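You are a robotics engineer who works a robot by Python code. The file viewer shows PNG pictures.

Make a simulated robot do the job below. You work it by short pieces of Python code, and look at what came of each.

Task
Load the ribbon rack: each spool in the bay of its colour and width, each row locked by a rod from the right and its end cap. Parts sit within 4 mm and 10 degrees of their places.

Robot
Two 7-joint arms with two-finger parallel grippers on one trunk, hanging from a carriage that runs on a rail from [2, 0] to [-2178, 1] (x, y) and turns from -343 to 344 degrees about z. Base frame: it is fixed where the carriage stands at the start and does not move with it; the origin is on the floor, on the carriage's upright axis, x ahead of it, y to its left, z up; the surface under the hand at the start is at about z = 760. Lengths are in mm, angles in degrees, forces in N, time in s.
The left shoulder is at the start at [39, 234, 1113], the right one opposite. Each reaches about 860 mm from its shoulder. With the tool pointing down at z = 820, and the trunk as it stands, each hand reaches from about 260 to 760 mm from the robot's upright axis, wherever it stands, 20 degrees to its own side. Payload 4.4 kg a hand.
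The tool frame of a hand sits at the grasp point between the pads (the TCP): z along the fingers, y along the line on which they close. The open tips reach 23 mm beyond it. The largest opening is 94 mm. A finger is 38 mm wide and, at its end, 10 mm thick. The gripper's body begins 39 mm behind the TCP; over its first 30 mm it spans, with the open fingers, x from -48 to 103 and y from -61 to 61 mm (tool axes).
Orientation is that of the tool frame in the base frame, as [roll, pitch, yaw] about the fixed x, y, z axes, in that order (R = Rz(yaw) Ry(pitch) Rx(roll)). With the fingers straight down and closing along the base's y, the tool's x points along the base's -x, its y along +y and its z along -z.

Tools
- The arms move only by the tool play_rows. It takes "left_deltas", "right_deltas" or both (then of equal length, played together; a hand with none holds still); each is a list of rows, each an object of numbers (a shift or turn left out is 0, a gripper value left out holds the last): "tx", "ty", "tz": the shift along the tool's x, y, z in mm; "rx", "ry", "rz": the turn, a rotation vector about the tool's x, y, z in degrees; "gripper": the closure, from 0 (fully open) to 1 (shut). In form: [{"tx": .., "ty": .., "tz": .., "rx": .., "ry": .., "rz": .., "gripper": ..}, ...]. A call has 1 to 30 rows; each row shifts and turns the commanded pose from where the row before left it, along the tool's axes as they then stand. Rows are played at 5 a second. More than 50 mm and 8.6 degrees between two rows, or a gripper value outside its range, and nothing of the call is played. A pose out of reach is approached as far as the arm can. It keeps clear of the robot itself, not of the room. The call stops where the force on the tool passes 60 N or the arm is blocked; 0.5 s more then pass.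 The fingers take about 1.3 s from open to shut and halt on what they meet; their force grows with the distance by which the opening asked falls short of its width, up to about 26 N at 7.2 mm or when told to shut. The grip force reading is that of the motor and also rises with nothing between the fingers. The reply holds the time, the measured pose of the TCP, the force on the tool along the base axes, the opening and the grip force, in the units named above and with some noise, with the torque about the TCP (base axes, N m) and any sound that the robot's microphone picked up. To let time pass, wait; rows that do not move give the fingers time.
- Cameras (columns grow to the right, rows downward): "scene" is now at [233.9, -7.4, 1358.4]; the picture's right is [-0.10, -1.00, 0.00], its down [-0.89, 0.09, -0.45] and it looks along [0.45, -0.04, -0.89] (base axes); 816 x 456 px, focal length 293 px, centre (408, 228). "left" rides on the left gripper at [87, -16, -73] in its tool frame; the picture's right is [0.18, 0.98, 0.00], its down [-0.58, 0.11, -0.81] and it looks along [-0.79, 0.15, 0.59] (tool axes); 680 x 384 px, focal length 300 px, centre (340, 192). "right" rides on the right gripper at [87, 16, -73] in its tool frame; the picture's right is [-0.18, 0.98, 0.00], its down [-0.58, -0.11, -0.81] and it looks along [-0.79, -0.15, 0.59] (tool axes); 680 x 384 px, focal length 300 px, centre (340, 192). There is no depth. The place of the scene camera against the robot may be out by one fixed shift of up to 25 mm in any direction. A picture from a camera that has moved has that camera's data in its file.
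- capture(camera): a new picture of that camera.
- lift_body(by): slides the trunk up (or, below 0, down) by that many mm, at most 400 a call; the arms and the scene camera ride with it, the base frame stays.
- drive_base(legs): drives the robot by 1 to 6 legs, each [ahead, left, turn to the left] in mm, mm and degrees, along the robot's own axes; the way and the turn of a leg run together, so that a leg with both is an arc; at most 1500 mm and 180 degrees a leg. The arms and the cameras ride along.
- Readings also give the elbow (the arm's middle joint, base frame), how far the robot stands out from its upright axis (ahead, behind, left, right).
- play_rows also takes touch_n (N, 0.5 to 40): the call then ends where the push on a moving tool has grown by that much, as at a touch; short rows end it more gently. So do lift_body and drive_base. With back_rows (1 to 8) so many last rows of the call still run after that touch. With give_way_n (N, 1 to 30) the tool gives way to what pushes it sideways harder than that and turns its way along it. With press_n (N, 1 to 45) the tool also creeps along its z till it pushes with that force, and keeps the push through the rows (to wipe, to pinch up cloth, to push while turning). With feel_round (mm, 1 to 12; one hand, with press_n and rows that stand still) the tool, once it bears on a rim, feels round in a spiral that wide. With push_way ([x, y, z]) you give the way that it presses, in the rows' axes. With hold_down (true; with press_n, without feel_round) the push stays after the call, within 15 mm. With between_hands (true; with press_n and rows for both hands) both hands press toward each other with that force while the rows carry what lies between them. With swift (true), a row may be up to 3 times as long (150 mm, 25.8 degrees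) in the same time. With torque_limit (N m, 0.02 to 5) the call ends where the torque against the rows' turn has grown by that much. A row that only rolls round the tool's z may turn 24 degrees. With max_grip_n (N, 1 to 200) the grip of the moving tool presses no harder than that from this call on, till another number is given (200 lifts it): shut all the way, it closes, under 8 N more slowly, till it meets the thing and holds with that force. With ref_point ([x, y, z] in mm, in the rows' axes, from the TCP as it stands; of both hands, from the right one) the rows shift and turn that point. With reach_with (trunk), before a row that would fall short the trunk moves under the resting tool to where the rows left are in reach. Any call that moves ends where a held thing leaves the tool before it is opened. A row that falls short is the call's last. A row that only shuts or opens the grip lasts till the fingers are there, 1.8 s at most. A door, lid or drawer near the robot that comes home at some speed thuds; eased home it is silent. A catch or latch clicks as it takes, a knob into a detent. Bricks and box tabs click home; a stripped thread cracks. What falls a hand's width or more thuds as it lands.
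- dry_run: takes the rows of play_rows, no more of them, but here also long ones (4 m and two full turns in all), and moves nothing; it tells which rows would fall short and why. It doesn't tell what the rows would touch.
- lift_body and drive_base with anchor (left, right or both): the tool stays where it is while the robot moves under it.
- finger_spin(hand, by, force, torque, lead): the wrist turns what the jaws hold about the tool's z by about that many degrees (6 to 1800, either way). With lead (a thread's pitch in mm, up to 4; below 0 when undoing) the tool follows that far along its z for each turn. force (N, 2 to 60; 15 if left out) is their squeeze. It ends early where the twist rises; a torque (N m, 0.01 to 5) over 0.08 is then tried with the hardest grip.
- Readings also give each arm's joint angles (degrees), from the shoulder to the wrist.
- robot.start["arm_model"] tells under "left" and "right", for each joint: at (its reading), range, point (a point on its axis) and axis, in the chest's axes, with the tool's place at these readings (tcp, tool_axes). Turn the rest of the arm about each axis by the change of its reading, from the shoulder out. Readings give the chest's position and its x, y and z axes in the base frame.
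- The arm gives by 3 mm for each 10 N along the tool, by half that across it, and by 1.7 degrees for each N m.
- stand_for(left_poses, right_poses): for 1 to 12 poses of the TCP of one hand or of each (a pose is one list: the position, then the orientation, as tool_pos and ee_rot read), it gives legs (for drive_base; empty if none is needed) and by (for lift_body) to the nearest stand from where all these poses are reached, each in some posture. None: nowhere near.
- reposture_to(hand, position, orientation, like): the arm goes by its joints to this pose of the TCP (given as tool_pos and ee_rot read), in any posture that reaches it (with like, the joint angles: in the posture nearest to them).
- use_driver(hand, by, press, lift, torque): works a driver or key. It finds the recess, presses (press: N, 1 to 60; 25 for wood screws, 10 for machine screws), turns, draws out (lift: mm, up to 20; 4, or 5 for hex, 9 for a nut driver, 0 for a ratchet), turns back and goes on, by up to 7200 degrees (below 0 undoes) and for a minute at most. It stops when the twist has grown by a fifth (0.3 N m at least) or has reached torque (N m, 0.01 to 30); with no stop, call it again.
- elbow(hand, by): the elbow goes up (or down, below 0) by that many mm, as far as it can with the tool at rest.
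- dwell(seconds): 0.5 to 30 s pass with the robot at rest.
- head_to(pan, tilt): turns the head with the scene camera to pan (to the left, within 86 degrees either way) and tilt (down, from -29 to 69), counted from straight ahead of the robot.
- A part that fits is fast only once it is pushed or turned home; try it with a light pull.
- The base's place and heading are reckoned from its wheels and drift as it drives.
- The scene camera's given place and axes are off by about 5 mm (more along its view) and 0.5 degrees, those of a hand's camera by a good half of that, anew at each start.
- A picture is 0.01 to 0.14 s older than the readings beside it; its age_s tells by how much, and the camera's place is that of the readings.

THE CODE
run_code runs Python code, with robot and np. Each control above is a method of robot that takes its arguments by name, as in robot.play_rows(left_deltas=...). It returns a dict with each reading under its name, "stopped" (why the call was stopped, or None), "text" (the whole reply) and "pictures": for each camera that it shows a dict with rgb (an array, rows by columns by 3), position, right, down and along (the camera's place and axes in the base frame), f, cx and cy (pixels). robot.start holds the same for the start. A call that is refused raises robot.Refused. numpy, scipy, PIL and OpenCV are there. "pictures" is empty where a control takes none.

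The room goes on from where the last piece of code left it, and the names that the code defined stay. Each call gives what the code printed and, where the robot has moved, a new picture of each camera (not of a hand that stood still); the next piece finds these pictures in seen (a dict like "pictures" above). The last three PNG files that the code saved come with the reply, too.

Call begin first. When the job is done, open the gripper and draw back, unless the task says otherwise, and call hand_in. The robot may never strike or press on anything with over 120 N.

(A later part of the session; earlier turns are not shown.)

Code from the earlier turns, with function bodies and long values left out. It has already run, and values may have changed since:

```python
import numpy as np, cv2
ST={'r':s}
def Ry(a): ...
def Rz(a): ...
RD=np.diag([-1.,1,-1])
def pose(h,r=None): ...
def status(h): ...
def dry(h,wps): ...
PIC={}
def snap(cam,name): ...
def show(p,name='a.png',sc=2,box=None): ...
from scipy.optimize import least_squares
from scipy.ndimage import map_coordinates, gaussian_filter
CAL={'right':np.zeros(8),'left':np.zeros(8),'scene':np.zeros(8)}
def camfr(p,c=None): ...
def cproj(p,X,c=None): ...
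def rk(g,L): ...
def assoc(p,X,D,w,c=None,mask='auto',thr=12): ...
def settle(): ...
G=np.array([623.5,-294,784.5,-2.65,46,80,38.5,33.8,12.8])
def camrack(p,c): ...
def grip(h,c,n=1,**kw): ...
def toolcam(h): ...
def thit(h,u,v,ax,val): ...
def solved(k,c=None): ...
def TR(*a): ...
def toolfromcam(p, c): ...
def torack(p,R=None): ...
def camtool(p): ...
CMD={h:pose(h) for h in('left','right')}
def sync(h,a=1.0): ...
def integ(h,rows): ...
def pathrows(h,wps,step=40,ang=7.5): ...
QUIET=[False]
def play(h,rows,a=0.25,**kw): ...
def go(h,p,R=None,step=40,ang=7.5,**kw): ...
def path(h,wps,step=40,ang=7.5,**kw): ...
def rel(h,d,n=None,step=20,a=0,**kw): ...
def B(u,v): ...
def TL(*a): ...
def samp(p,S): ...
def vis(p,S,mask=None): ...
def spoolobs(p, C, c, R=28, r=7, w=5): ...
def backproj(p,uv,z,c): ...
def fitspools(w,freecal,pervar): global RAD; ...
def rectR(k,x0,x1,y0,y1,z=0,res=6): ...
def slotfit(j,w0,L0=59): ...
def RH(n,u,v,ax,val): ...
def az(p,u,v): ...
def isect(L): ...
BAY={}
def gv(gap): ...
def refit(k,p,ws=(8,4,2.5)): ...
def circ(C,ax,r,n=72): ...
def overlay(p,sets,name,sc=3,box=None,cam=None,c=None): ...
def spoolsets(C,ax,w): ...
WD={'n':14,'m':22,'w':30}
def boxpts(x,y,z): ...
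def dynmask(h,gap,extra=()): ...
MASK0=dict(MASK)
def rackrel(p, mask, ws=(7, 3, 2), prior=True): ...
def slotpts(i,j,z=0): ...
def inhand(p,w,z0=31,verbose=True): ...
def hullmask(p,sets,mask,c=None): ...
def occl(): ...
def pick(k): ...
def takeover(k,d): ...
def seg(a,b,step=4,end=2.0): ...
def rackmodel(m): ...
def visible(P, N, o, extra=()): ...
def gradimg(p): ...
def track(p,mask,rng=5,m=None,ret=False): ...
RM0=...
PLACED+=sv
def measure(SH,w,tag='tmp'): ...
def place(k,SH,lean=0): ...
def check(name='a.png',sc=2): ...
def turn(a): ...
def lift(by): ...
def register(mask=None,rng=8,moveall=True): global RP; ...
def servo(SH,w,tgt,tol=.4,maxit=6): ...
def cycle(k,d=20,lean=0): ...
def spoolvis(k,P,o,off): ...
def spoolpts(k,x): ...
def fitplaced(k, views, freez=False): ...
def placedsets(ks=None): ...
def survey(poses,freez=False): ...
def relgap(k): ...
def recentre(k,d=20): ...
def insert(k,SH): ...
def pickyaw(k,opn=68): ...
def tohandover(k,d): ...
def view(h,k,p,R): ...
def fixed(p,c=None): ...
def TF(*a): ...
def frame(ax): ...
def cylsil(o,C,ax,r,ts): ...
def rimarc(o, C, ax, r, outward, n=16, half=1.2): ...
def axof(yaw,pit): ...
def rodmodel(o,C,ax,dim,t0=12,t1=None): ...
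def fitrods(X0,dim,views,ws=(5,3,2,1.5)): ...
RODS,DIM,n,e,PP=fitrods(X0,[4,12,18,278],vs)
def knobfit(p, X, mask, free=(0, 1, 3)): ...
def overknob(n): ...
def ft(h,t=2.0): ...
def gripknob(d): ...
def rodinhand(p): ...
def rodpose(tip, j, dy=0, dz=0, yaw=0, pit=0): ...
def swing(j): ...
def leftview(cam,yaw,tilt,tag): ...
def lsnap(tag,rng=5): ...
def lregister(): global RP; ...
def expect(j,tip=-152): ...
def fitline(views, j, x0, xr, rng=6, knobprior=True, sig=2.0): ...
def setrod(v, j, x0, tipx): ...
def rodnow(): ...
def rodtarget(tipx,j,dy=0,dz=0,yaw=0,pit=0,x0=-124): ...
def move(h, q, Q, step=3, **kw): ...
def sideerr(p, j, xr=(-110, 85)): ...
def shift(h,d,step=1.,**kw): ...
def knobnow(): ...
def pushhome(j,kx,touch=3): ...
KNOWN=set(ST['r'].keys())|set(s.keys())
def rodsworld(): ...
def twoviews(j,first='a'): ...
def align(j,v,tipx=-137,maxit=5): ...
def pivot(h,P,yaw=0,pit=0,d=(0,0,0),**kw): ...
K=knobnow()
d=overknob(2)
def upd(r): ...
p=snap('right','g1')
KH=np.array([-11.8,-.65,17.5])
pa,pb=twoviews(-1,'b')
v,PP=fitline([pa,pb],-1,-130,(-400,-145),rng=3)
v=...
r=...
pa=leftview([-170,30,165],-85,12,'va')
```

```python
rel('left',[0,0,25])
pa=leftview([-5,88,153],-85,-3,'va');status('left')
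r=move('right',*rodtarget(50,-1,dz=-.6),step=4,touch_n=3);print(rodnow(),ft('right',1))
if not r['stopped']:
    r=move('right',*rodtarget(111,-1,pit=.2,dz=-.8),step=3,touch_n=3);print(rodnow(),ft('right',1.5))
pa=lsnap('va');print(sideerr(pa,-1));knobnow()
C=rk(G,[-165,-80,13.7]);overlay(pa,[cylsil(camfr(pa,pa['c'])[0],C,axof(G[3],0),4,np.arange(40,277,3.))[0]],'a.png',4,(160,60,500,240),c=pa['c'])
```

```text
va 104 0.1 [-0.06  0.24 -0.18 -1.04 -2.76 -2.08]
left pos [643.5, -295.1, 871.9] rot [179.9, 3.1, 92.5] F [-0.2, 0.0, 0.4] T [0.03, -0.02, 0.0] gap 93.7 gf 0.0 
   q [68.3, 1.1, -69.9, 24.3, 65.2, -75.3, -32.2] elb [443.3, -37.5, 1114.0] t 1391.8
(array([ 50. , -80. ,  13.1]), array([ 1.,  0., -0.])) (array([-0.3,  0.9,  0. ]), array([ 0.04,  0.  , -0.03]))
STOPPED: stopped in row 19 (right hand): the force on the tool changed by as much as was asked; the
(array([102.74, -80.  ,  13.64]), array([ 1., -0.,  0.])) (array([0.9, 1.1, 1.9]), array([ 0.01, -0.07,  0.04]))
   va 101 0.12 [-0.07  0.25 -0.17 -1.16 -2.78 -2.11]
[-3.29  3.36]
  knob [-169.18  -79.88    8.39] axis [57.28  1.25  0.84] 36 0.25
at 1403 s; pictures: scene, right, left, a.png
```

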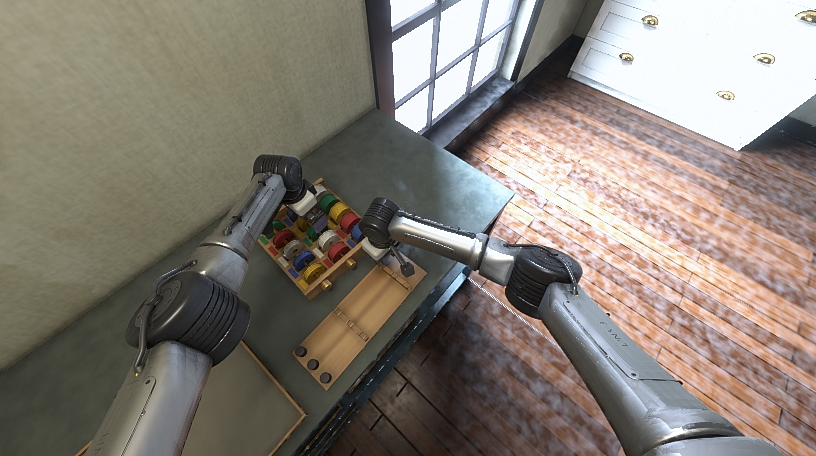

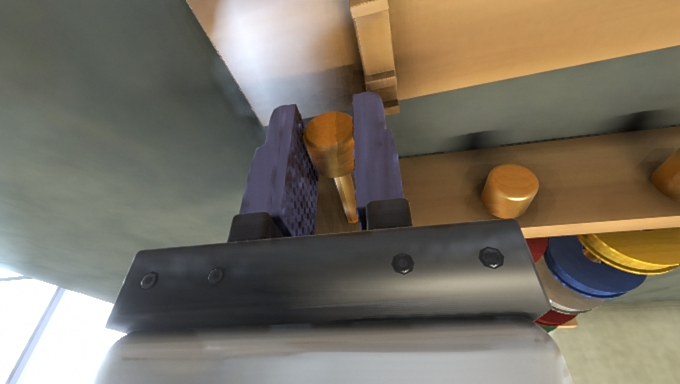

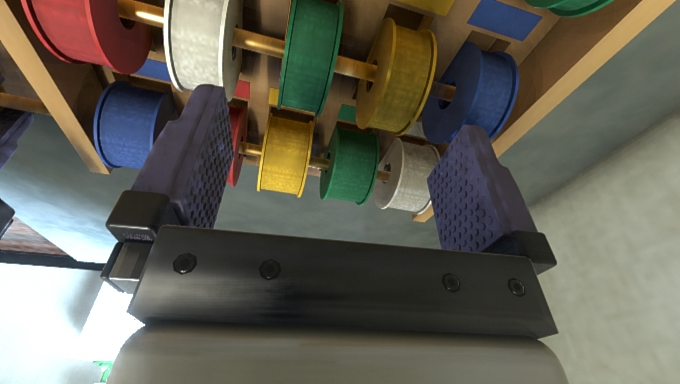

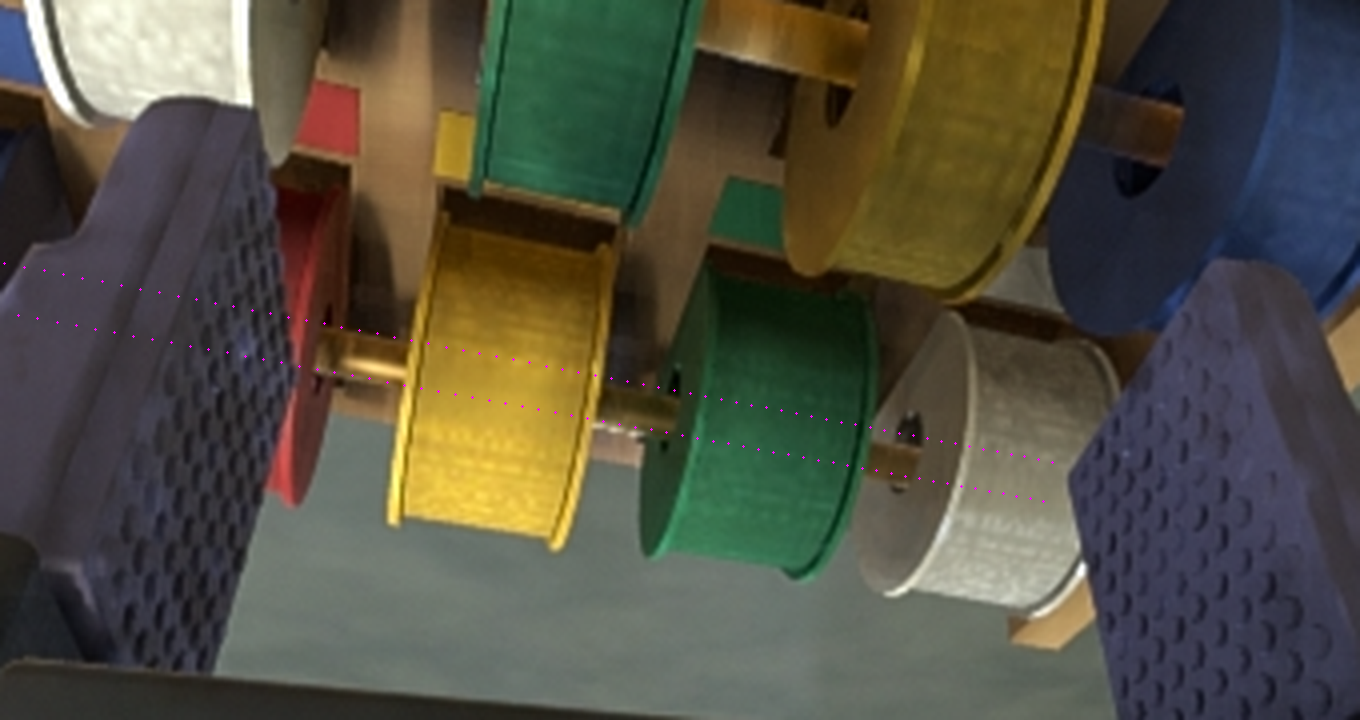

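```python
def tiperr(p,j,xr=(-80,85)):
    # one-parameter fit: rod through the near hole, height of the tip at the far wall
    o,Rc=camrack(p,p['c']);ts=np.arange(xr[0],xr[1],1.)+124;C=np.array([-124,80*j,13.5])
    def mdl(h): return cylsil(o,C,axof(0,np.degrees(h/242)),4,ts)
    P,D=mdl(0);ok=vis(p,cproj(p,rk(G,P),p['c']))
    for k in PLACED:
        i,jj=BAY[k];w=WD[k[-1]];d=o-P;d/=np.linalg.norm(d,axis=1,keepdims=True);Q=P[:,None]+d[:,None]*np.arange(0,130,1.)[None,:,None]
        ok&=~((np.abs(Q[...,0]-46*i)<w/2+1.5)&(np.hypot(Q[...,1]-80*jj,Q[...,2]-13.6)<29)).any(1)
    hs=np.arange(-7,7.01,.1);sc_=[]
    gx,gy=gradimg(p)
    for h in hs:
        P,D=mdl(h);X=rk(G,P[ok]);uv=cproj(p,X,p['c']);t=cproj(p,X+D[ok]@Rz(G[3]).T*.1,p['c'])-uv;t/=np.linalg.norm(t,axis=1,keepdims=True)
        g=lambda im:np.stack([map_coordinates(im[...,ch],[uv[:,1]-.5,uv[:,0]-.5],order=1) for ch in range(3)],1)
        sc_.append(np.minimum(np.linalg.norm(-g(gx)*t[:,1:2]+g(gy)*t[:,0:1],axis=1),18).mean())
    return round(hs[int(np.argmax(sc_))],1),int(ok.sum())
print(tiperr(pa,-1))
shift('right',[0,0,1.0]);settle();pa=lsnap('va');print(tiperr(pa,-1),ft('right',2))
overlay(pa,[cylsil(camfr(pa,pa['c'])[0],C,axof(G[3],0),4,np.arange(40,277,3.))[0]],'a.png',4,(160,60,500,240),c=pa['c'])
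```

```text
(np.float64(1.6), 50)
   va 103 0.12 [-0.05  0.22 -0.19 -0.94 -2.79 -2.03]
(np.float64(1.1), 50) (array([-0.4,  0.4,  0.3]), array([ 0.  ,  0.04, -0.01]))
at 1406 s; pictures: scene, a.png
```

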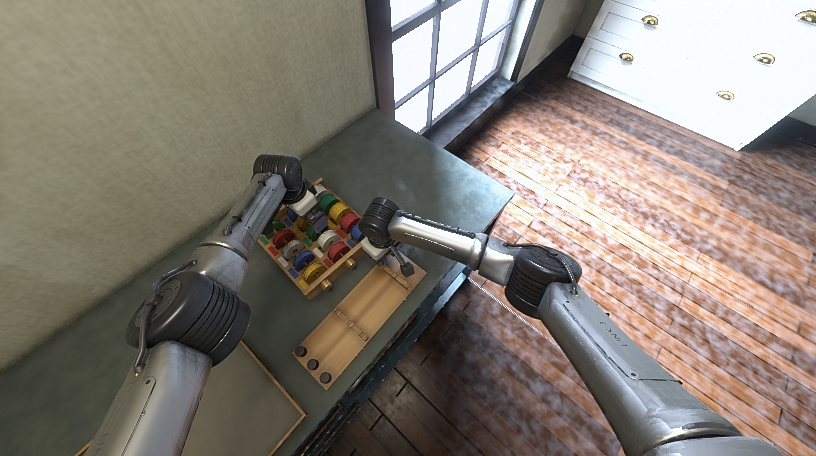

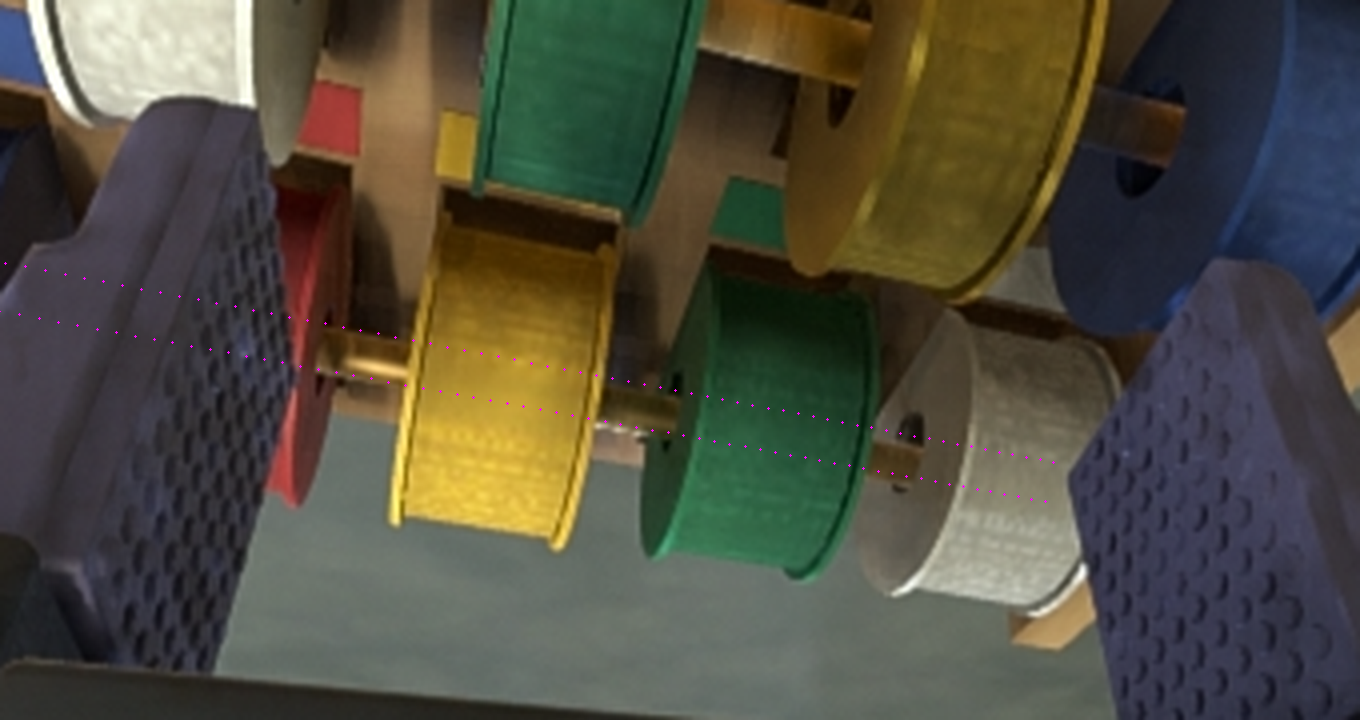

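```python
pivot('right',[-124,-80,13.7],pit=-.3,d=[8,0,0],touch_n=3);settle();pa=lsnap('va');print(tiperr(pa,-1),ft('right',1.5),rodnow())
r=shift('right',[20,0,0],step=1.,touch_n=3);print(ft('right',1.5),rodnow());K=knobnow();pa=lsnap('va');print(tiperr(pa,-1))
```

```text
va 104 0.11 [-0.06  0.23 -0.19 -0.96 -2.71 -2.02]
(np.float64(2.5), 50) (array([0.6, 0.4, 0.1]), array([-0.01,  0.04,  0.03])) (array([110.74, -80.  ,  13.45]), array([ 1., -0., -0.]))
STOPPED: stopped in row 3 (right hand): the force on the tool changed by as much as was asked; the 
(array([0.2, 0.6, 0.3]), array([-0.01,  0.04, -0.03])) (array([110.74, -80.  ,  13.45]), array([ 1., -0., -0.]))
  knob [-159.    -79.62    7.82] axis [57.28  1.19  0.72] 34 0.18
   va 104 0.12 [-0.07  0.23 -0.18 -0.98 -2.73 -2.03]
(np.float64(2.2), 50)
at 1413 s; pictures: scene, right
```

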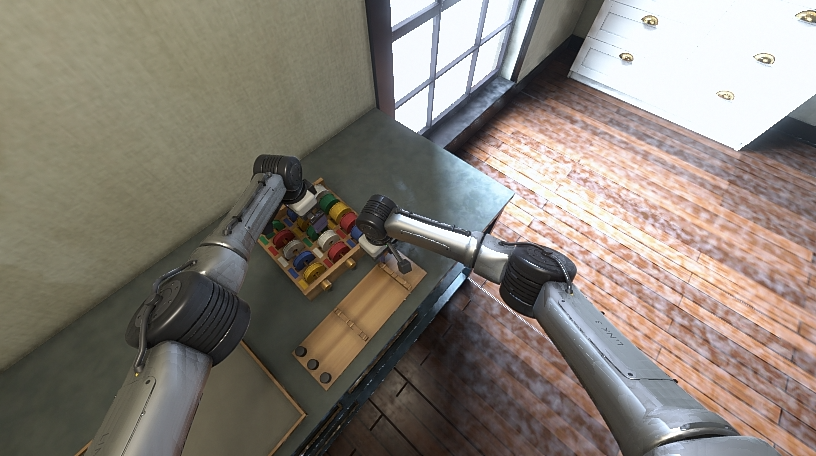

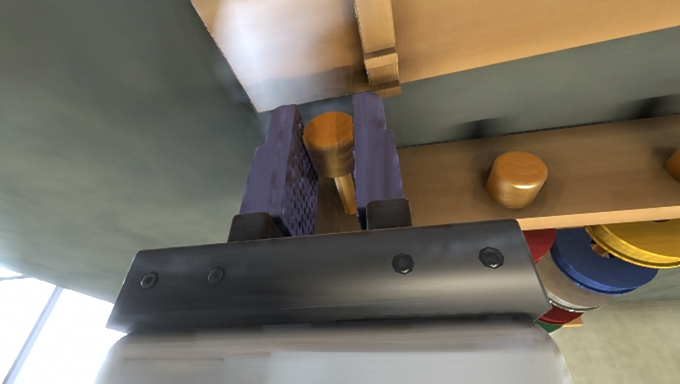

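```python
shift('right',[-4,0,0])
for it in range(4):
    pivot('right',[-124,-80,13.7],pit=-.3);settle();pa=lsnap('va');e=tiperr(pa,-1);print(e,sideerr(pa,-1),ft('right',1.5),ST['r']['right_ee_rot'],ST['r']['right_tool_pos'])
    if e[0]<.9: break
overlay(pa,[cylsil(camfr(pa,pa['c'])[0],C,axof(G[3],0),4,np.arange(40,277,3.))[0]],'a.png',4,(160,60,500,240),c=pa['c'])
```

```text
va 103 0.11 [-0.05  0.24 -0.19 -1.   -2.68 -2.03]
(np.float64(0.7), 50) [-0.63  2.24] (array([0.1, 0.5, 1. ]), array([ 0.03,  0.02, -0.01])) [179.8, 0.4, 177.5] [440.4, -364.7, 813.5]
at 1417 s; pictures: scene, right, a.png
```

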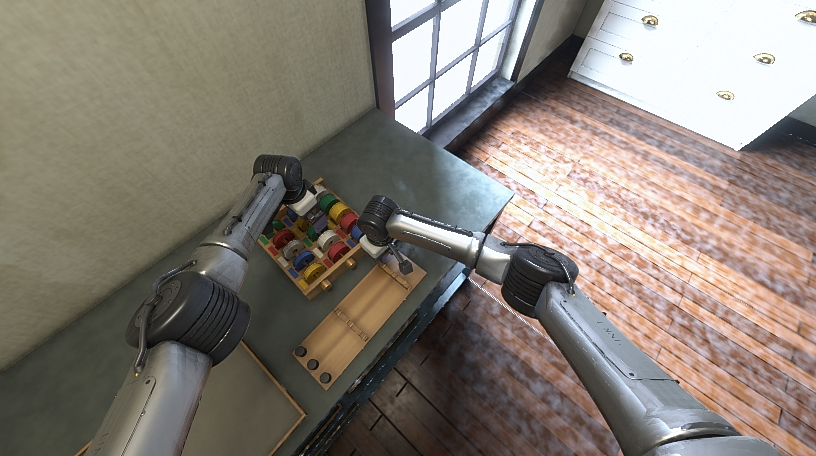

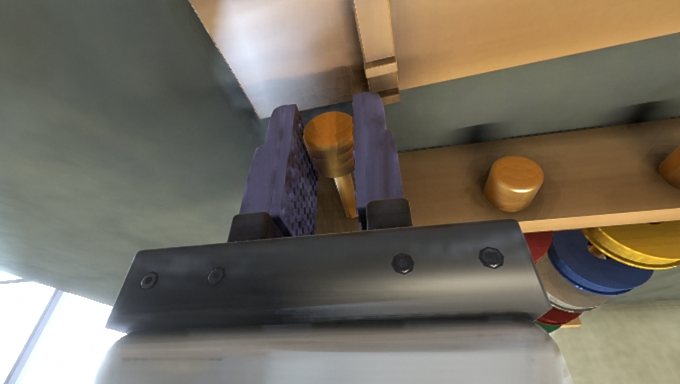

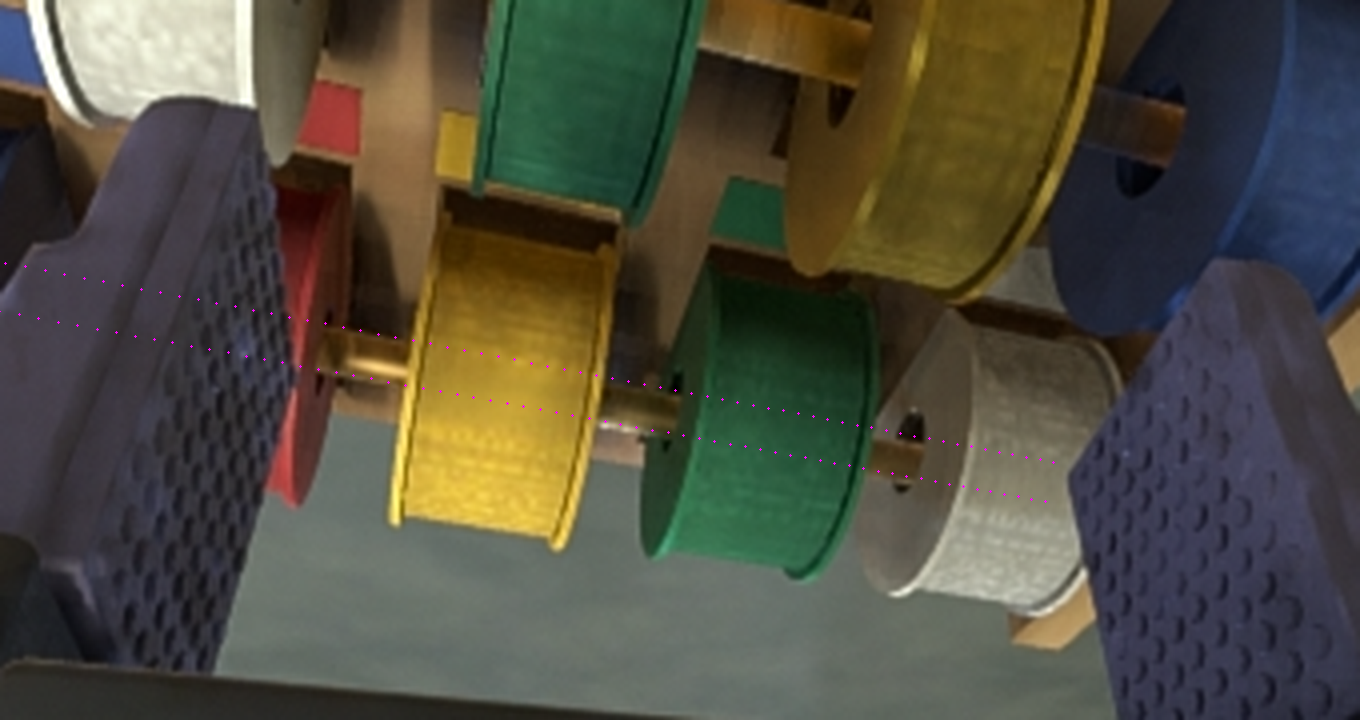

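```python
x0=torack(pose('right')[0])[0]
r=shift('right',[20,0,.6],step=1.,touch_n=3);print(ft('right',1.5),torack(pose('right')[0])[0]-x0);K=knobnow();pa=lsnap('va');print(tiperr(pa,-1))
```

```text
STOPPED: stopped in row 7 (right hand): the force on the tool changed by as much as was asked; the 
(array([-0.5, -0.1,  0.5]), array([0.02, 0.02, 0.02])) 5.765877019673383
  knob [-154.1   -78.33    6.31] axis [57.28  1.28  0.63] 31 0.21
   va 103 0.11 [-0.06  0.24 -0.19 -1.   -2.72 -2.07]
(np.float64(0.5), 50)
at 1420 s; pictures: scene, right
```

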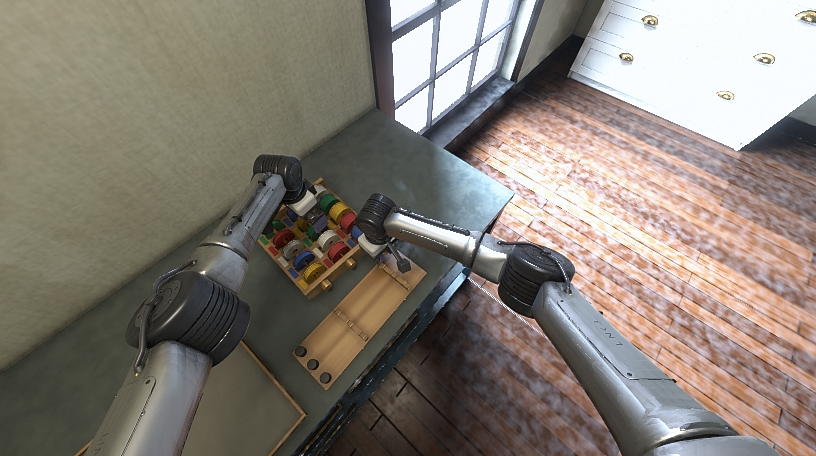

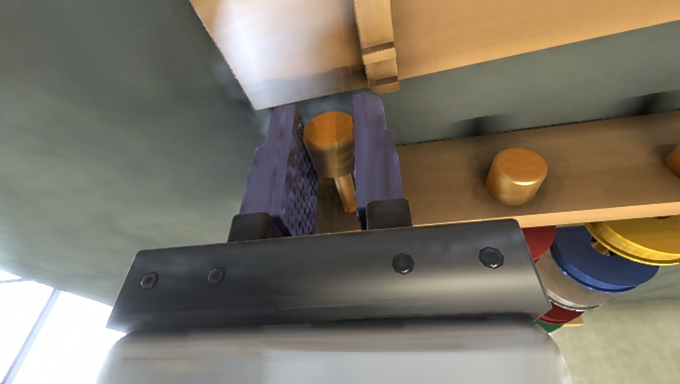

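```python
p=snap('right','rr');mk=dynmask('right',21,[boxpts((-80,10),(-12,12),(5,29))])
print('by arm',torack(pose('right')[0]+pose('right')[1]@KH),'by camera reading',torack(camtool(p)[0]+camtool(p)[1]@KH))
c,n,e=track(p,mk,rng=1);q,Q=toolfromcam(p,c);print(q+Q@KH,-Q[:,0]*57.3,n,e)
P,D,N=rackmodel(RM0);ok=visible(P,N,camrack(p,c)[0])&(P[:,0]<-115)
ex=[rk(G,circ([x,80*j,13.4],[1,0,0],11,36)) for j in(0,1) for x in(-130,-148)]+[rk(G,seg([-130,-118,-24.5],[-130,132,-24.5],4)[0])]
overlay(p,[rk(G,P[ok])]+ex,'a.png',3,(220,60,680,260),c=CAL['right'])
print(r['text'])
```

```text
by arm [-163.47  -80.57   10.78] by camera reading [-164.09  -79.39   11.46]
[-155.91  -78.78    7.35] [57.28  1.22  0.54] 33 0.21475364831144025
time_s: 1418.8
left_tool_pos: [643.4, -294.3, 871.8]
left_ee_rot: [179.9, 3.1, 92.5]
left_force: [0.3, 1.0, -0.5]
left_ft_torque: [0.01, -0.01, 0.04]
left_finger_gap: 93.7
left_gripper_force: 0.0
left_joint angles: [68.3, 1.1, -69.9, 24.3, 65.2, -75.3, -32.2]
left_elbow: [443.3, -37.5, 1114.0]
right_tool_pos: [446.2, -364.2, 814.5]
right_ee_rot: [179.8, 0.4, 177.5]
right_force: [0.3, -0.7, 0.5]
right_ft_torque: [0.01, 0.02, 0.01]
right_finger_gap: 20.6
right_gripper_force: 26.2
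right_joint angles: [53.5, 12.1, -70.9, 65.6, 53.7, -83.3, 18.2]
right_elbow: [128.5, -429.2, 1029.6]
right joints allow a turn about the tool's z of: [190.0, -190.0]
trunk travel left (down, up): [-381.0, 389.0]
robot x, y, heading: [-1.6, 1.2, -33.4]
stands out: [761.0, 94.0, 301.0, 365.0]
chest position: [-1.9, -1.5, 1244.5]
chest axes: [[0.8327, -0.5538, 0.0001], [0.5538, 0.8327, 0.0], [0.0, 0.0001, 1.0]]
head pan, tilt: [-15.1, 60.0]
stopped in row 7 (right hand): the force on the tool changed by as much as was asked; the commanded pose now lies on the row's line, as far along as the tool got
at 1420 s; pictures: a.png
```

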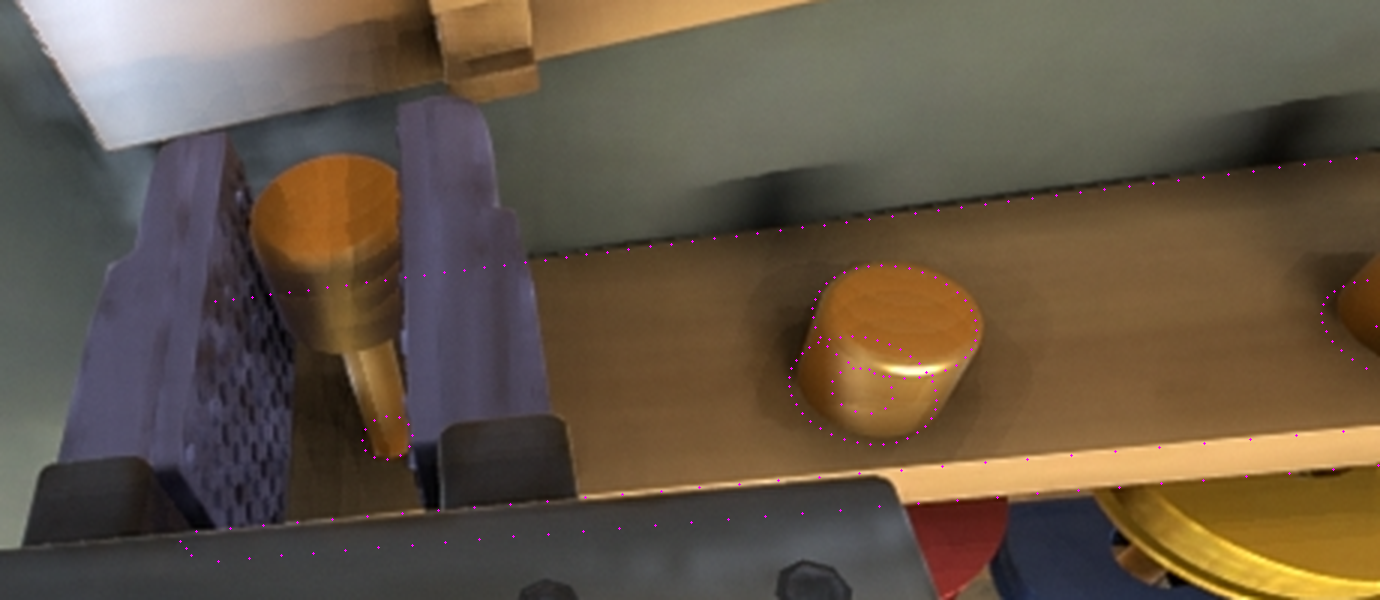

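```python
def kn(): return torack(pose('right')[0]+pose('right')[1]@KH)
shift('right',[0,0,.6]);print(ft('right',1.5));pa=lsnap('va');print(tiperr(pa,-1))
r=shift('right',[20,0,0],step=1.,touch_n=5);print(ft('right',1.5),kn());pa=lsnap('va');print(tiperr(pa,-1))
```

```text
(array([0.6, 0. , 0.6]), array([-0.01,  0.  ,  0.  ]))
   va 103 0.12 [-0.06  0.23 -0.18 -0.98 -2.74 -2.07]
(np.float64(0.2), 50)
STOPPED: stopped in row 12 (right hand): the force on the tool changed by as much as was asked; the
(array([-4.3,  0.1, -0.5]), array([-0.01,  0.03,  0.03])) [-155.19  -81.18   12.34]
   va 105 0.14 [-0.14  0.25 -0.18  0.05 -3.35 -1.74]
(np.float64(0.8), 49)
at 1427 s; pictures: scene, right
```

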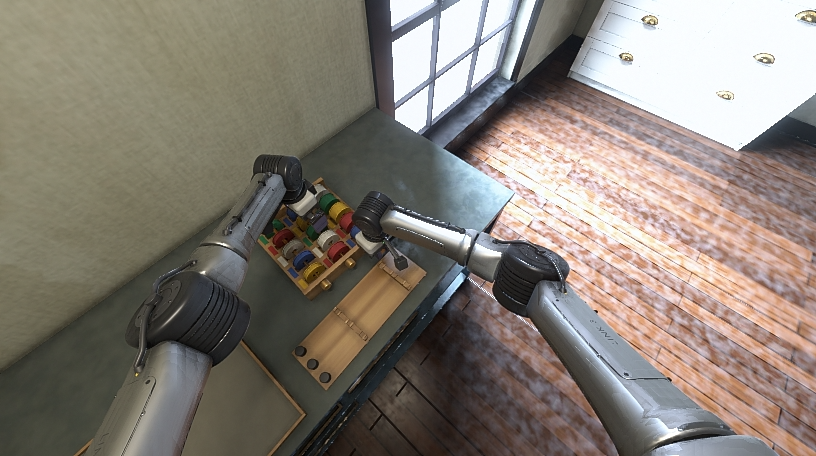

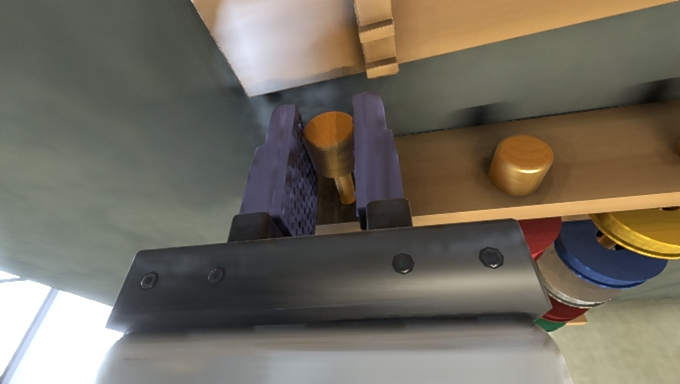

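```python
sync('right');shift('right',[-5,0,0]);settle();base=(CMD['right'][0].copy(),CMD['right'][1].copy());print(kn(),ft('right',1.5));pa=lsnap('va');print(tiperr(pa,-1))
def attempt(yaw,pit,d=(0,0,0)):
    p,R=base;Pw=rk(G,[-123,-80,13.7]);dR=Rz(G[3])@Rz(yaw)@Ry(-pit)@Rz(-G[3])
    move('right',Pw+dR@(p-Pw)+Rz(G[3])@np.asarray(d,float),dR@R,step=1);F=ft('right',1);pa=lsnap('va');e=tiperr(pa,-1)
    r=shift('right',[12,0,0],step=.8,touch_n=3.5);F2=ft('right',1);k=kn()
    print('try',yaw,pit,'tip',e,ST['r']['right_ee_rot'],'before',F,'after',F2,k,bool(r['stopped']))
    return not r['stopped']
QUIET[0]=True
for yaw,pit in((0,-.3),(.45,-.1),(-.45,-.45),(.45,.25)):
    if attempt(yaw,pit): break
    if kn()[0]>-153: break
QUIET[0]=False
```

```text
[-159.89  -80.58   11.16] (array([ 0.6,  0.6, -1. ]), array([-0.01,  0.04, -0.02]))
   va 102 0.15 [-0.06  0.35 -0.27 -0.71 -2.94 -2.31]
(np.float64(-0.5), 50)
   va 102 0.11 [-0.08  0.32 -0.27 -0.58 -3.   -2.32]
try 0 -0.3 tip (np.float64(-2.2), 50) [-179.9, -0.1, 177.6] before (array([ 0.3, -0.2, -0.4]), array([-0.01,  0.05,  0.01])) after (array([ 0.7, -1. ,  0.2]), array([-0.02,  0.05, -0.08])) [-148.03  -79.89   11.58] False
at 1436 s; pictures: scene, right
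```

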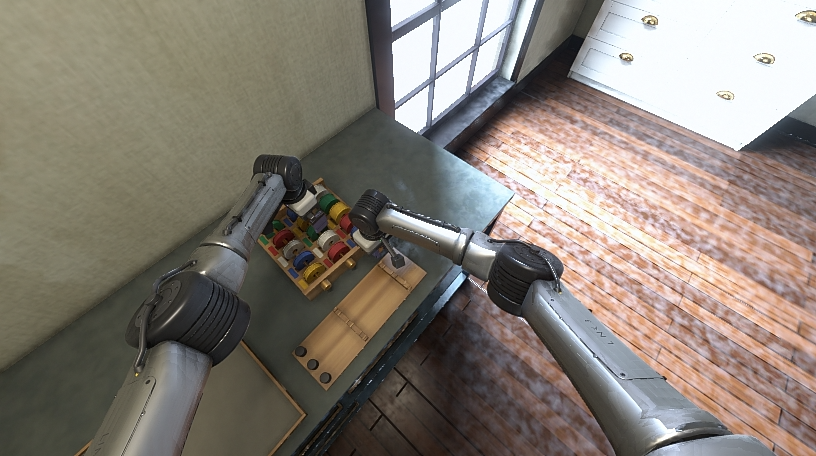

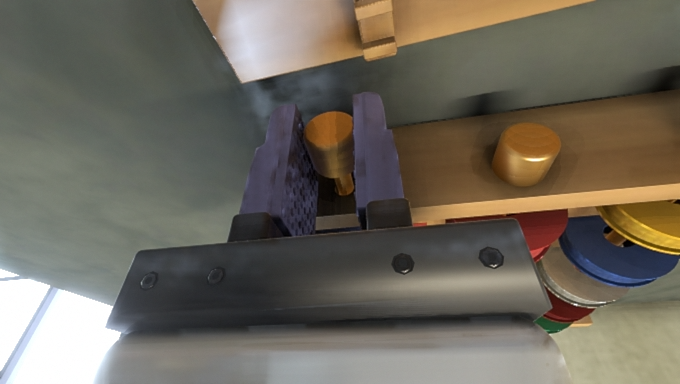

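```python
r=shift('right',[4,-.3,0],step=1,touch_n=4);K=kn();print(K)
_rm=rackmodel
def rackmodel(m):
    P,D,N=_rm(m);keep=~((N!=0)&(np.abs(np.abs(P[:,0])-130)<1));return P[keep],D[keep],N[keep]
pushhome(-1,K[0],touch=3.5);pa=lsnap('va');print(torack(pose('right')[0]+pose('right')[1]@[-19,0,16]))
shift('right',[-12,0,0],step=4);shift('right',[0,0,50],step=15);grip('right',0,max_grip_n=200);settle();show(snap('right','rr'),'b.png',3,(130,0,600,260))
rel('left',[0,0,30]);go('left',[500,20,980],Rz(-70)@Ry(10)@RD)
```

```text
[-143.92  -80.22   12.68]
STOPPED: stopped in row 27 (right hand): the force on the tool changed by as much as was asked; the
stopped in row 27 (right hand): the force on the tool changed by as much as was asked; the commanded pose now lies on the row's line, as far along as the tool got
(array([0. , 0. , 0.5]), array([ 0.02, -0.01, -0.05]))
finger front [-147.43  -67.94   11.64] 35 0.1665767439513157
   va 102 0.12 [-0.1   0.29 -0.28 -0.47 -3.08 -2.39]
[-149.69  -80.51   12.47]
at 1462 s; pictures: scene, right, left, b.png
```

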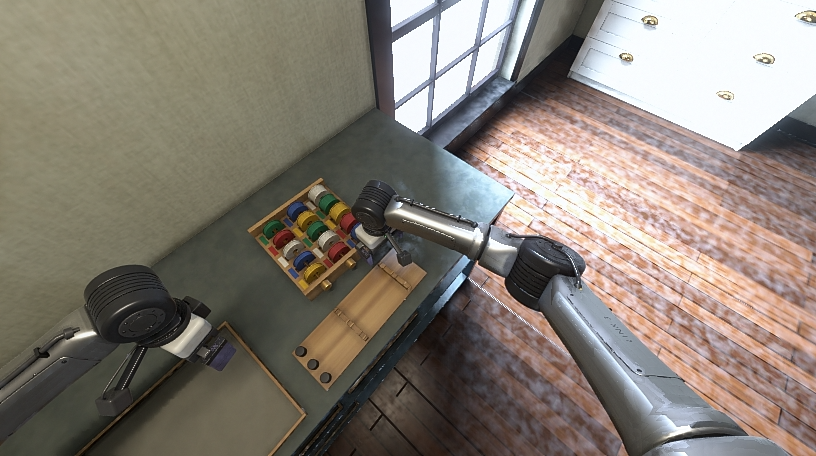

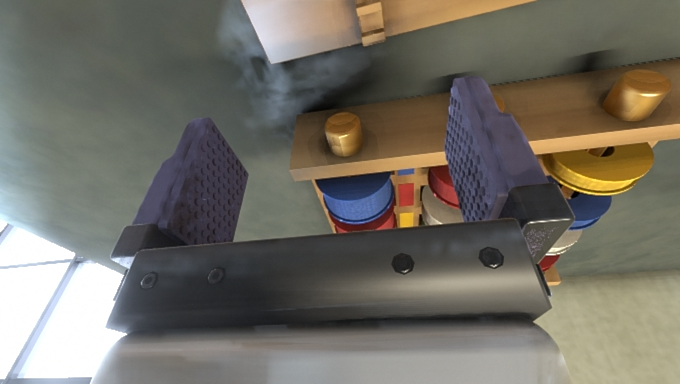

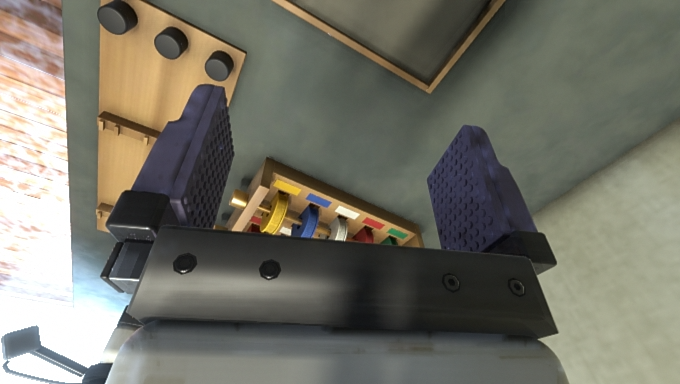

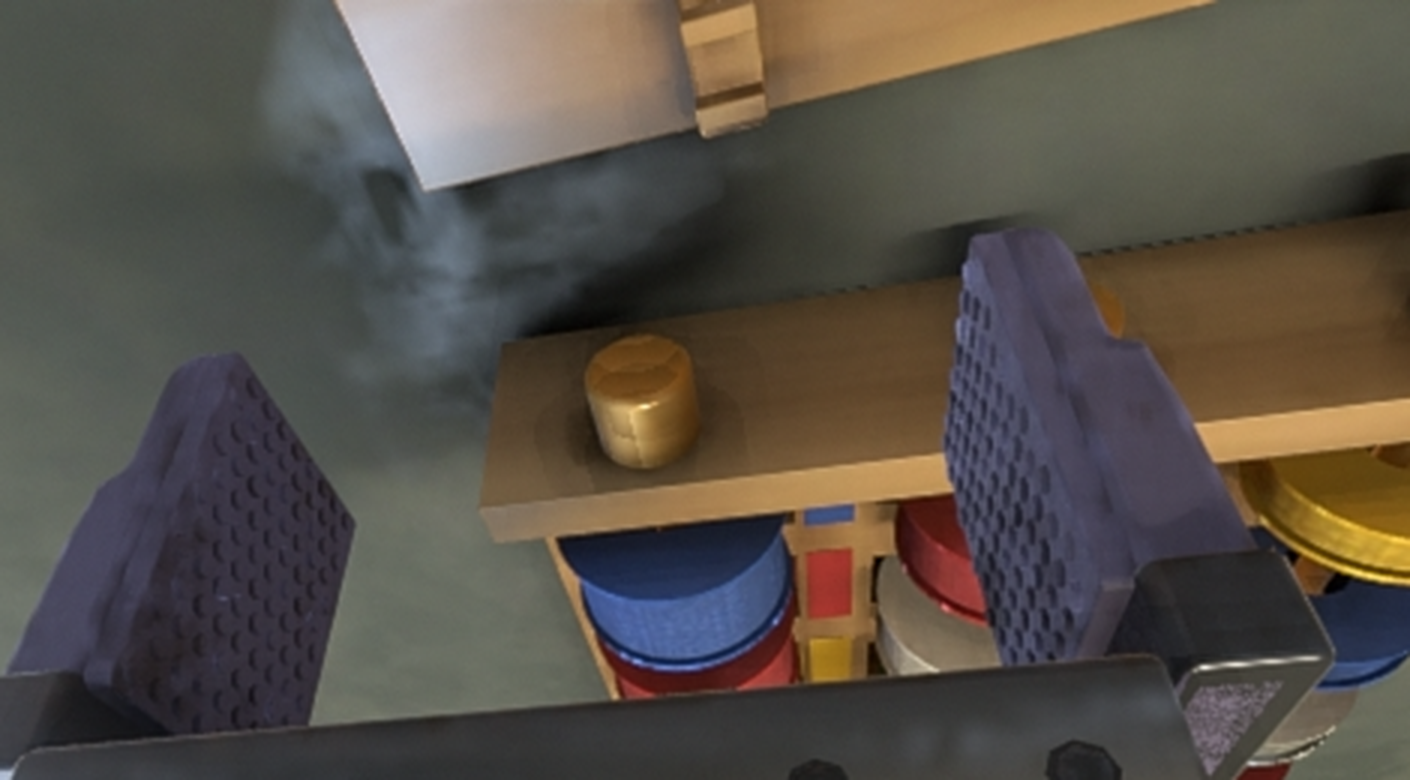

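```python
go('right',rk(G,[-120,-40,150]),Rz(G[3]+10)@Ry(10)@RD);register()
SURV2=[([-140,40,140],Rz(0)@Ry(8)@RD),([-140,-45,140],Rz(0)@Ry(8)@RD),([-80,-45,140],Rz(-20)@Ry(0)@RD)]
V=survey(SURV2)
RC=Rz(91.3)@RD
view('right','k1',[378,-110,880],RC@np.eye(3) if False else Rz(91.3)@Ry(15)@RD)
view('right','k2',[378,-65,835],RC)
view('right','k3',[378,-65,845],Rz(20)@Ry(0)@RD)
show(PIC['k2'],'a.png',3,(150,0,600,260));show(PIC['k3'],'b.png',3,(150,0,600,260))
```

```text
register 255 0.19 [-0.35 -0.16  0.55] -0.03
view 264 0.18
view 199 0.14
view 228 0.17
yellow_w (0, -1) [-0.15 -0.98] 166 0.42
red_w (-1, -1) [-0.57 -0.56] 164 0.39
green_w (1, -1) [-0.47  0.82] 98 0.24
blue_w (-2, -1) [ 0.24 -0.56] 174 0.32
white_w (2, -1) [0.46 1.57] 61 0.37
blue_m (2, 0) [0.97 0.06] 10 0.04
yellow_m (1, 0) [ 0.85 -0.85] 51 0.24
red_m (-2, 0) [0.26 0.9 ] 168 0.35
green_n (2, 1) [-0.34  0.3 ] 57 0.37
blue_n (-1, 1) [ 0.3 -1.2] 112 0.27
green_m (0, 0) [ 0.27 -0.32] 185 0.43
white_m (-1, 0) [ 0.86 -2.12] 229 0.36
yellow_n (-2, 1) [0.36 0.32] 149 0.28
white_n (0, 1) [ 0.23 -1.34] 162 0.37
red_n (1, 1) [ 0.59 -1.36] 101 0.3
k1 29 0.15 [-0.04 -0.03 -0.08  1.48 -2.21 -1.7 ]
k2 0 9.0 [0. 0. 0. 0. 0. 0.]
k3 29 0.33 [-0.64 -0.    0.02 -0.07 -3.36  2.76]
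at 1477 s; pictures: scene, right, a.png, b.png
```

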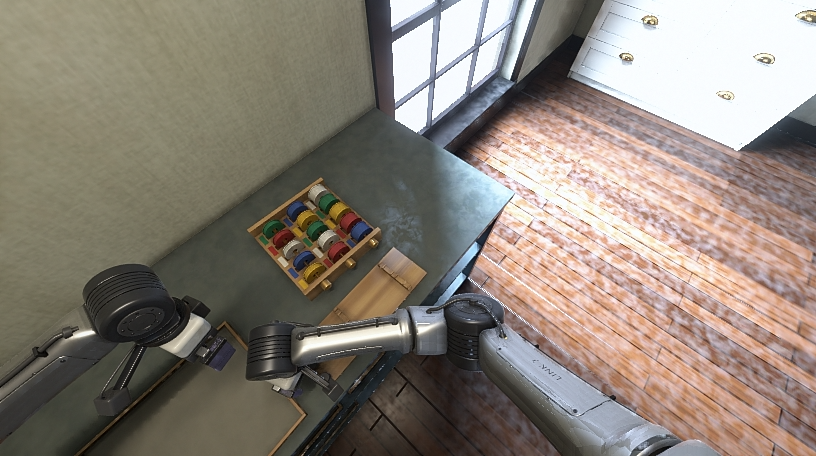

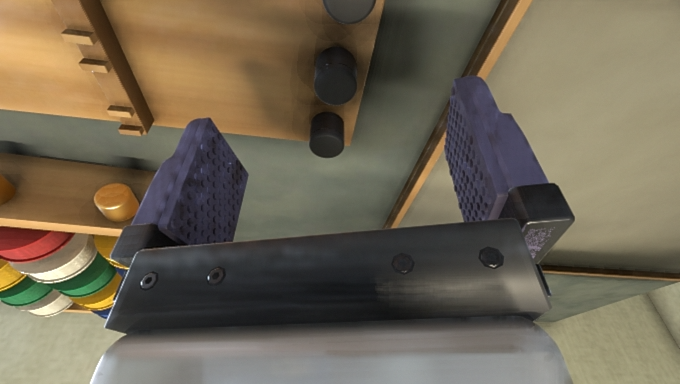

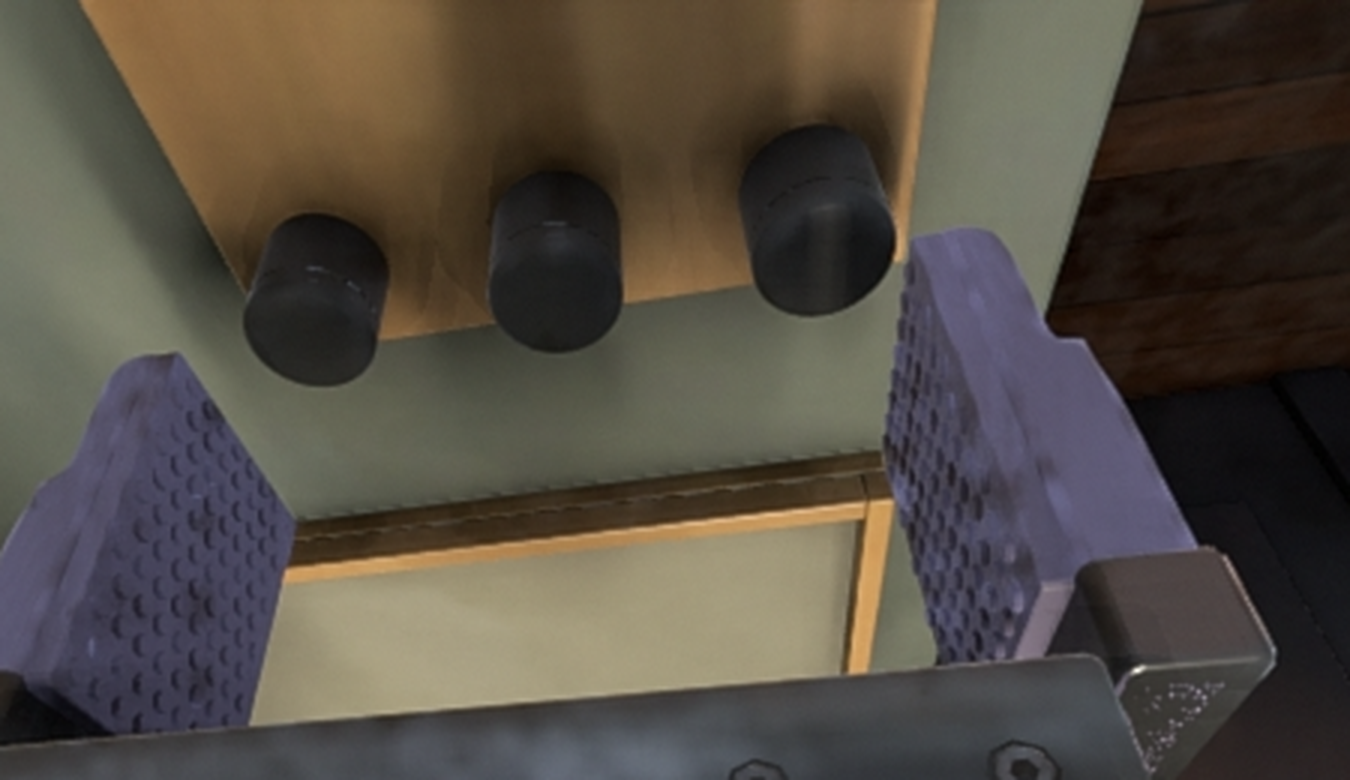

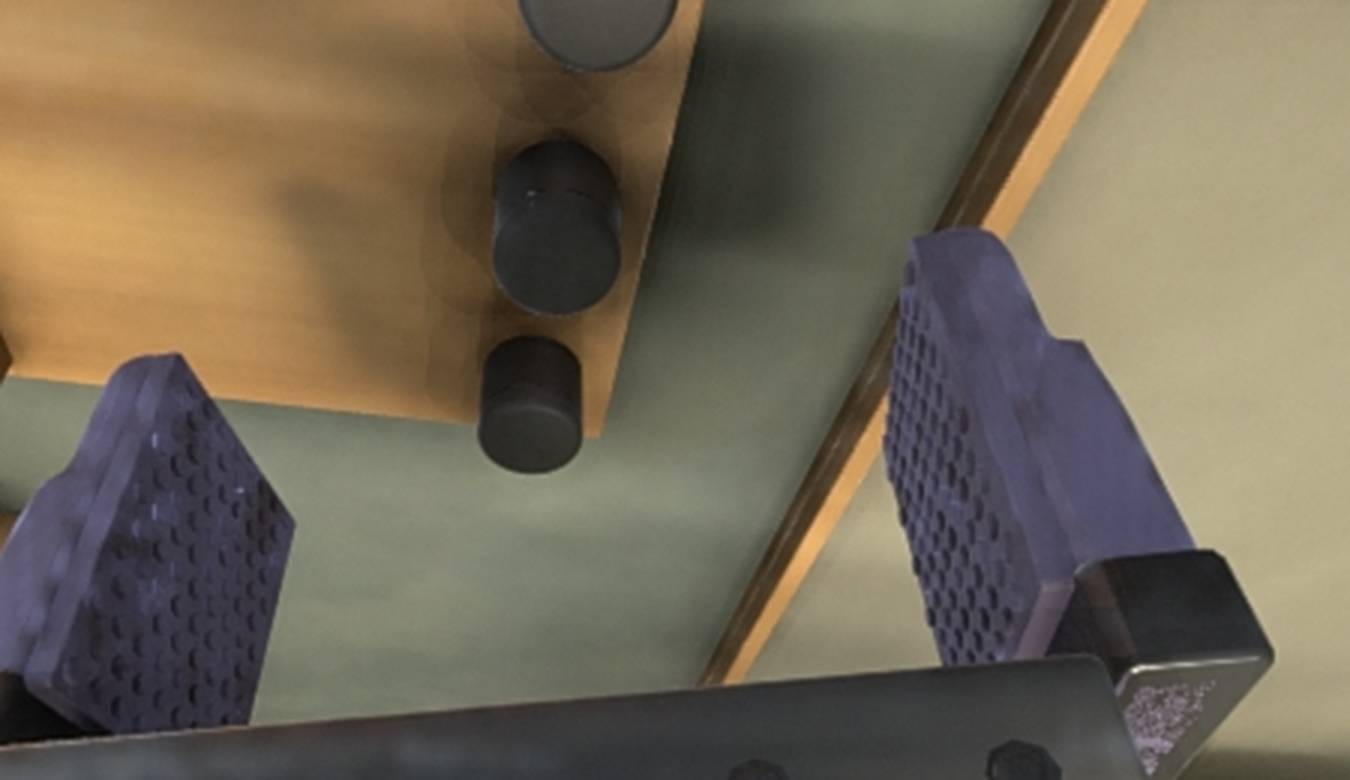

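```python
def cylmodel(o,B,ax,r,h,ch=.8):
    S=[cylsil(o,B,ax,r,np.linspace(.15,.8,6)*h),rimarc(o,B,ax,r,-1,18,1.3),rimarc(o,B+ax*(h-ch*.3),ax,r-ch*.3,1,18,1.3)]
    return np.vstack([a for a,b in S]),np.vstack([b for a,b in S])
UP=np.array([0,0,1.])
vs=[fixed(PIC[k],CAL['right']) for k in('k1','k2','k3')]
x=np.array([420,-64,378,-65,336,-66,767.5,10.5,20.])
def mdl(x,p):
    S=[cylmodel(p['position'],np.r_[x[2*i:2*i+2],x[6]],UP,x[7],x[8]) for i in range(3)];return np.vstack([a for a,b in S]),np.vstack([b for a,b in S])
for w in(8,5,3,2):
    ob=[assoc(p,*mdl(x,p),w,mask=MASK0['right'],thr=5) for p in vs]
    def res(y):
        out=[]
        for n_,(p,(m,nn,ok)) in enumerate(zip(vs,ob)):
            out.append(((cproj(p,mdl(y[:9],p)[0]+y[9+3*n_:12+3*n_])-m)*nn).sum(1)[ok])
        return np.concatenate(out+[y[9:]*1.0])
    f=least_squares(res,np.r_[x,np.zeros(9)],loss='soft_l1',f_scale=.6);x=f.x[:9]
print(x,f.x[9:],np.median(np.abs(f.fun)))
CAPS=[np.r_[x[2*i:2*i+2],x[6]] for i in range(3)];CR_,CH_=x[7],x[8]
overlay(vs[1],[mdl(x,vs[1])[0]+f.x[12:15]],'a.png',4,(200,20,470,160))
```

```text
[421.22 -63.09 379.49 -64.18 337.78 -64.93 768.72  10.72  19.85] [-0.18  0.85  0.6   0.   -0.62 -0.59  0.17 -0.06 -0.  ] 0.10691250975941052
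at 1477 s; pictures: a.png
```

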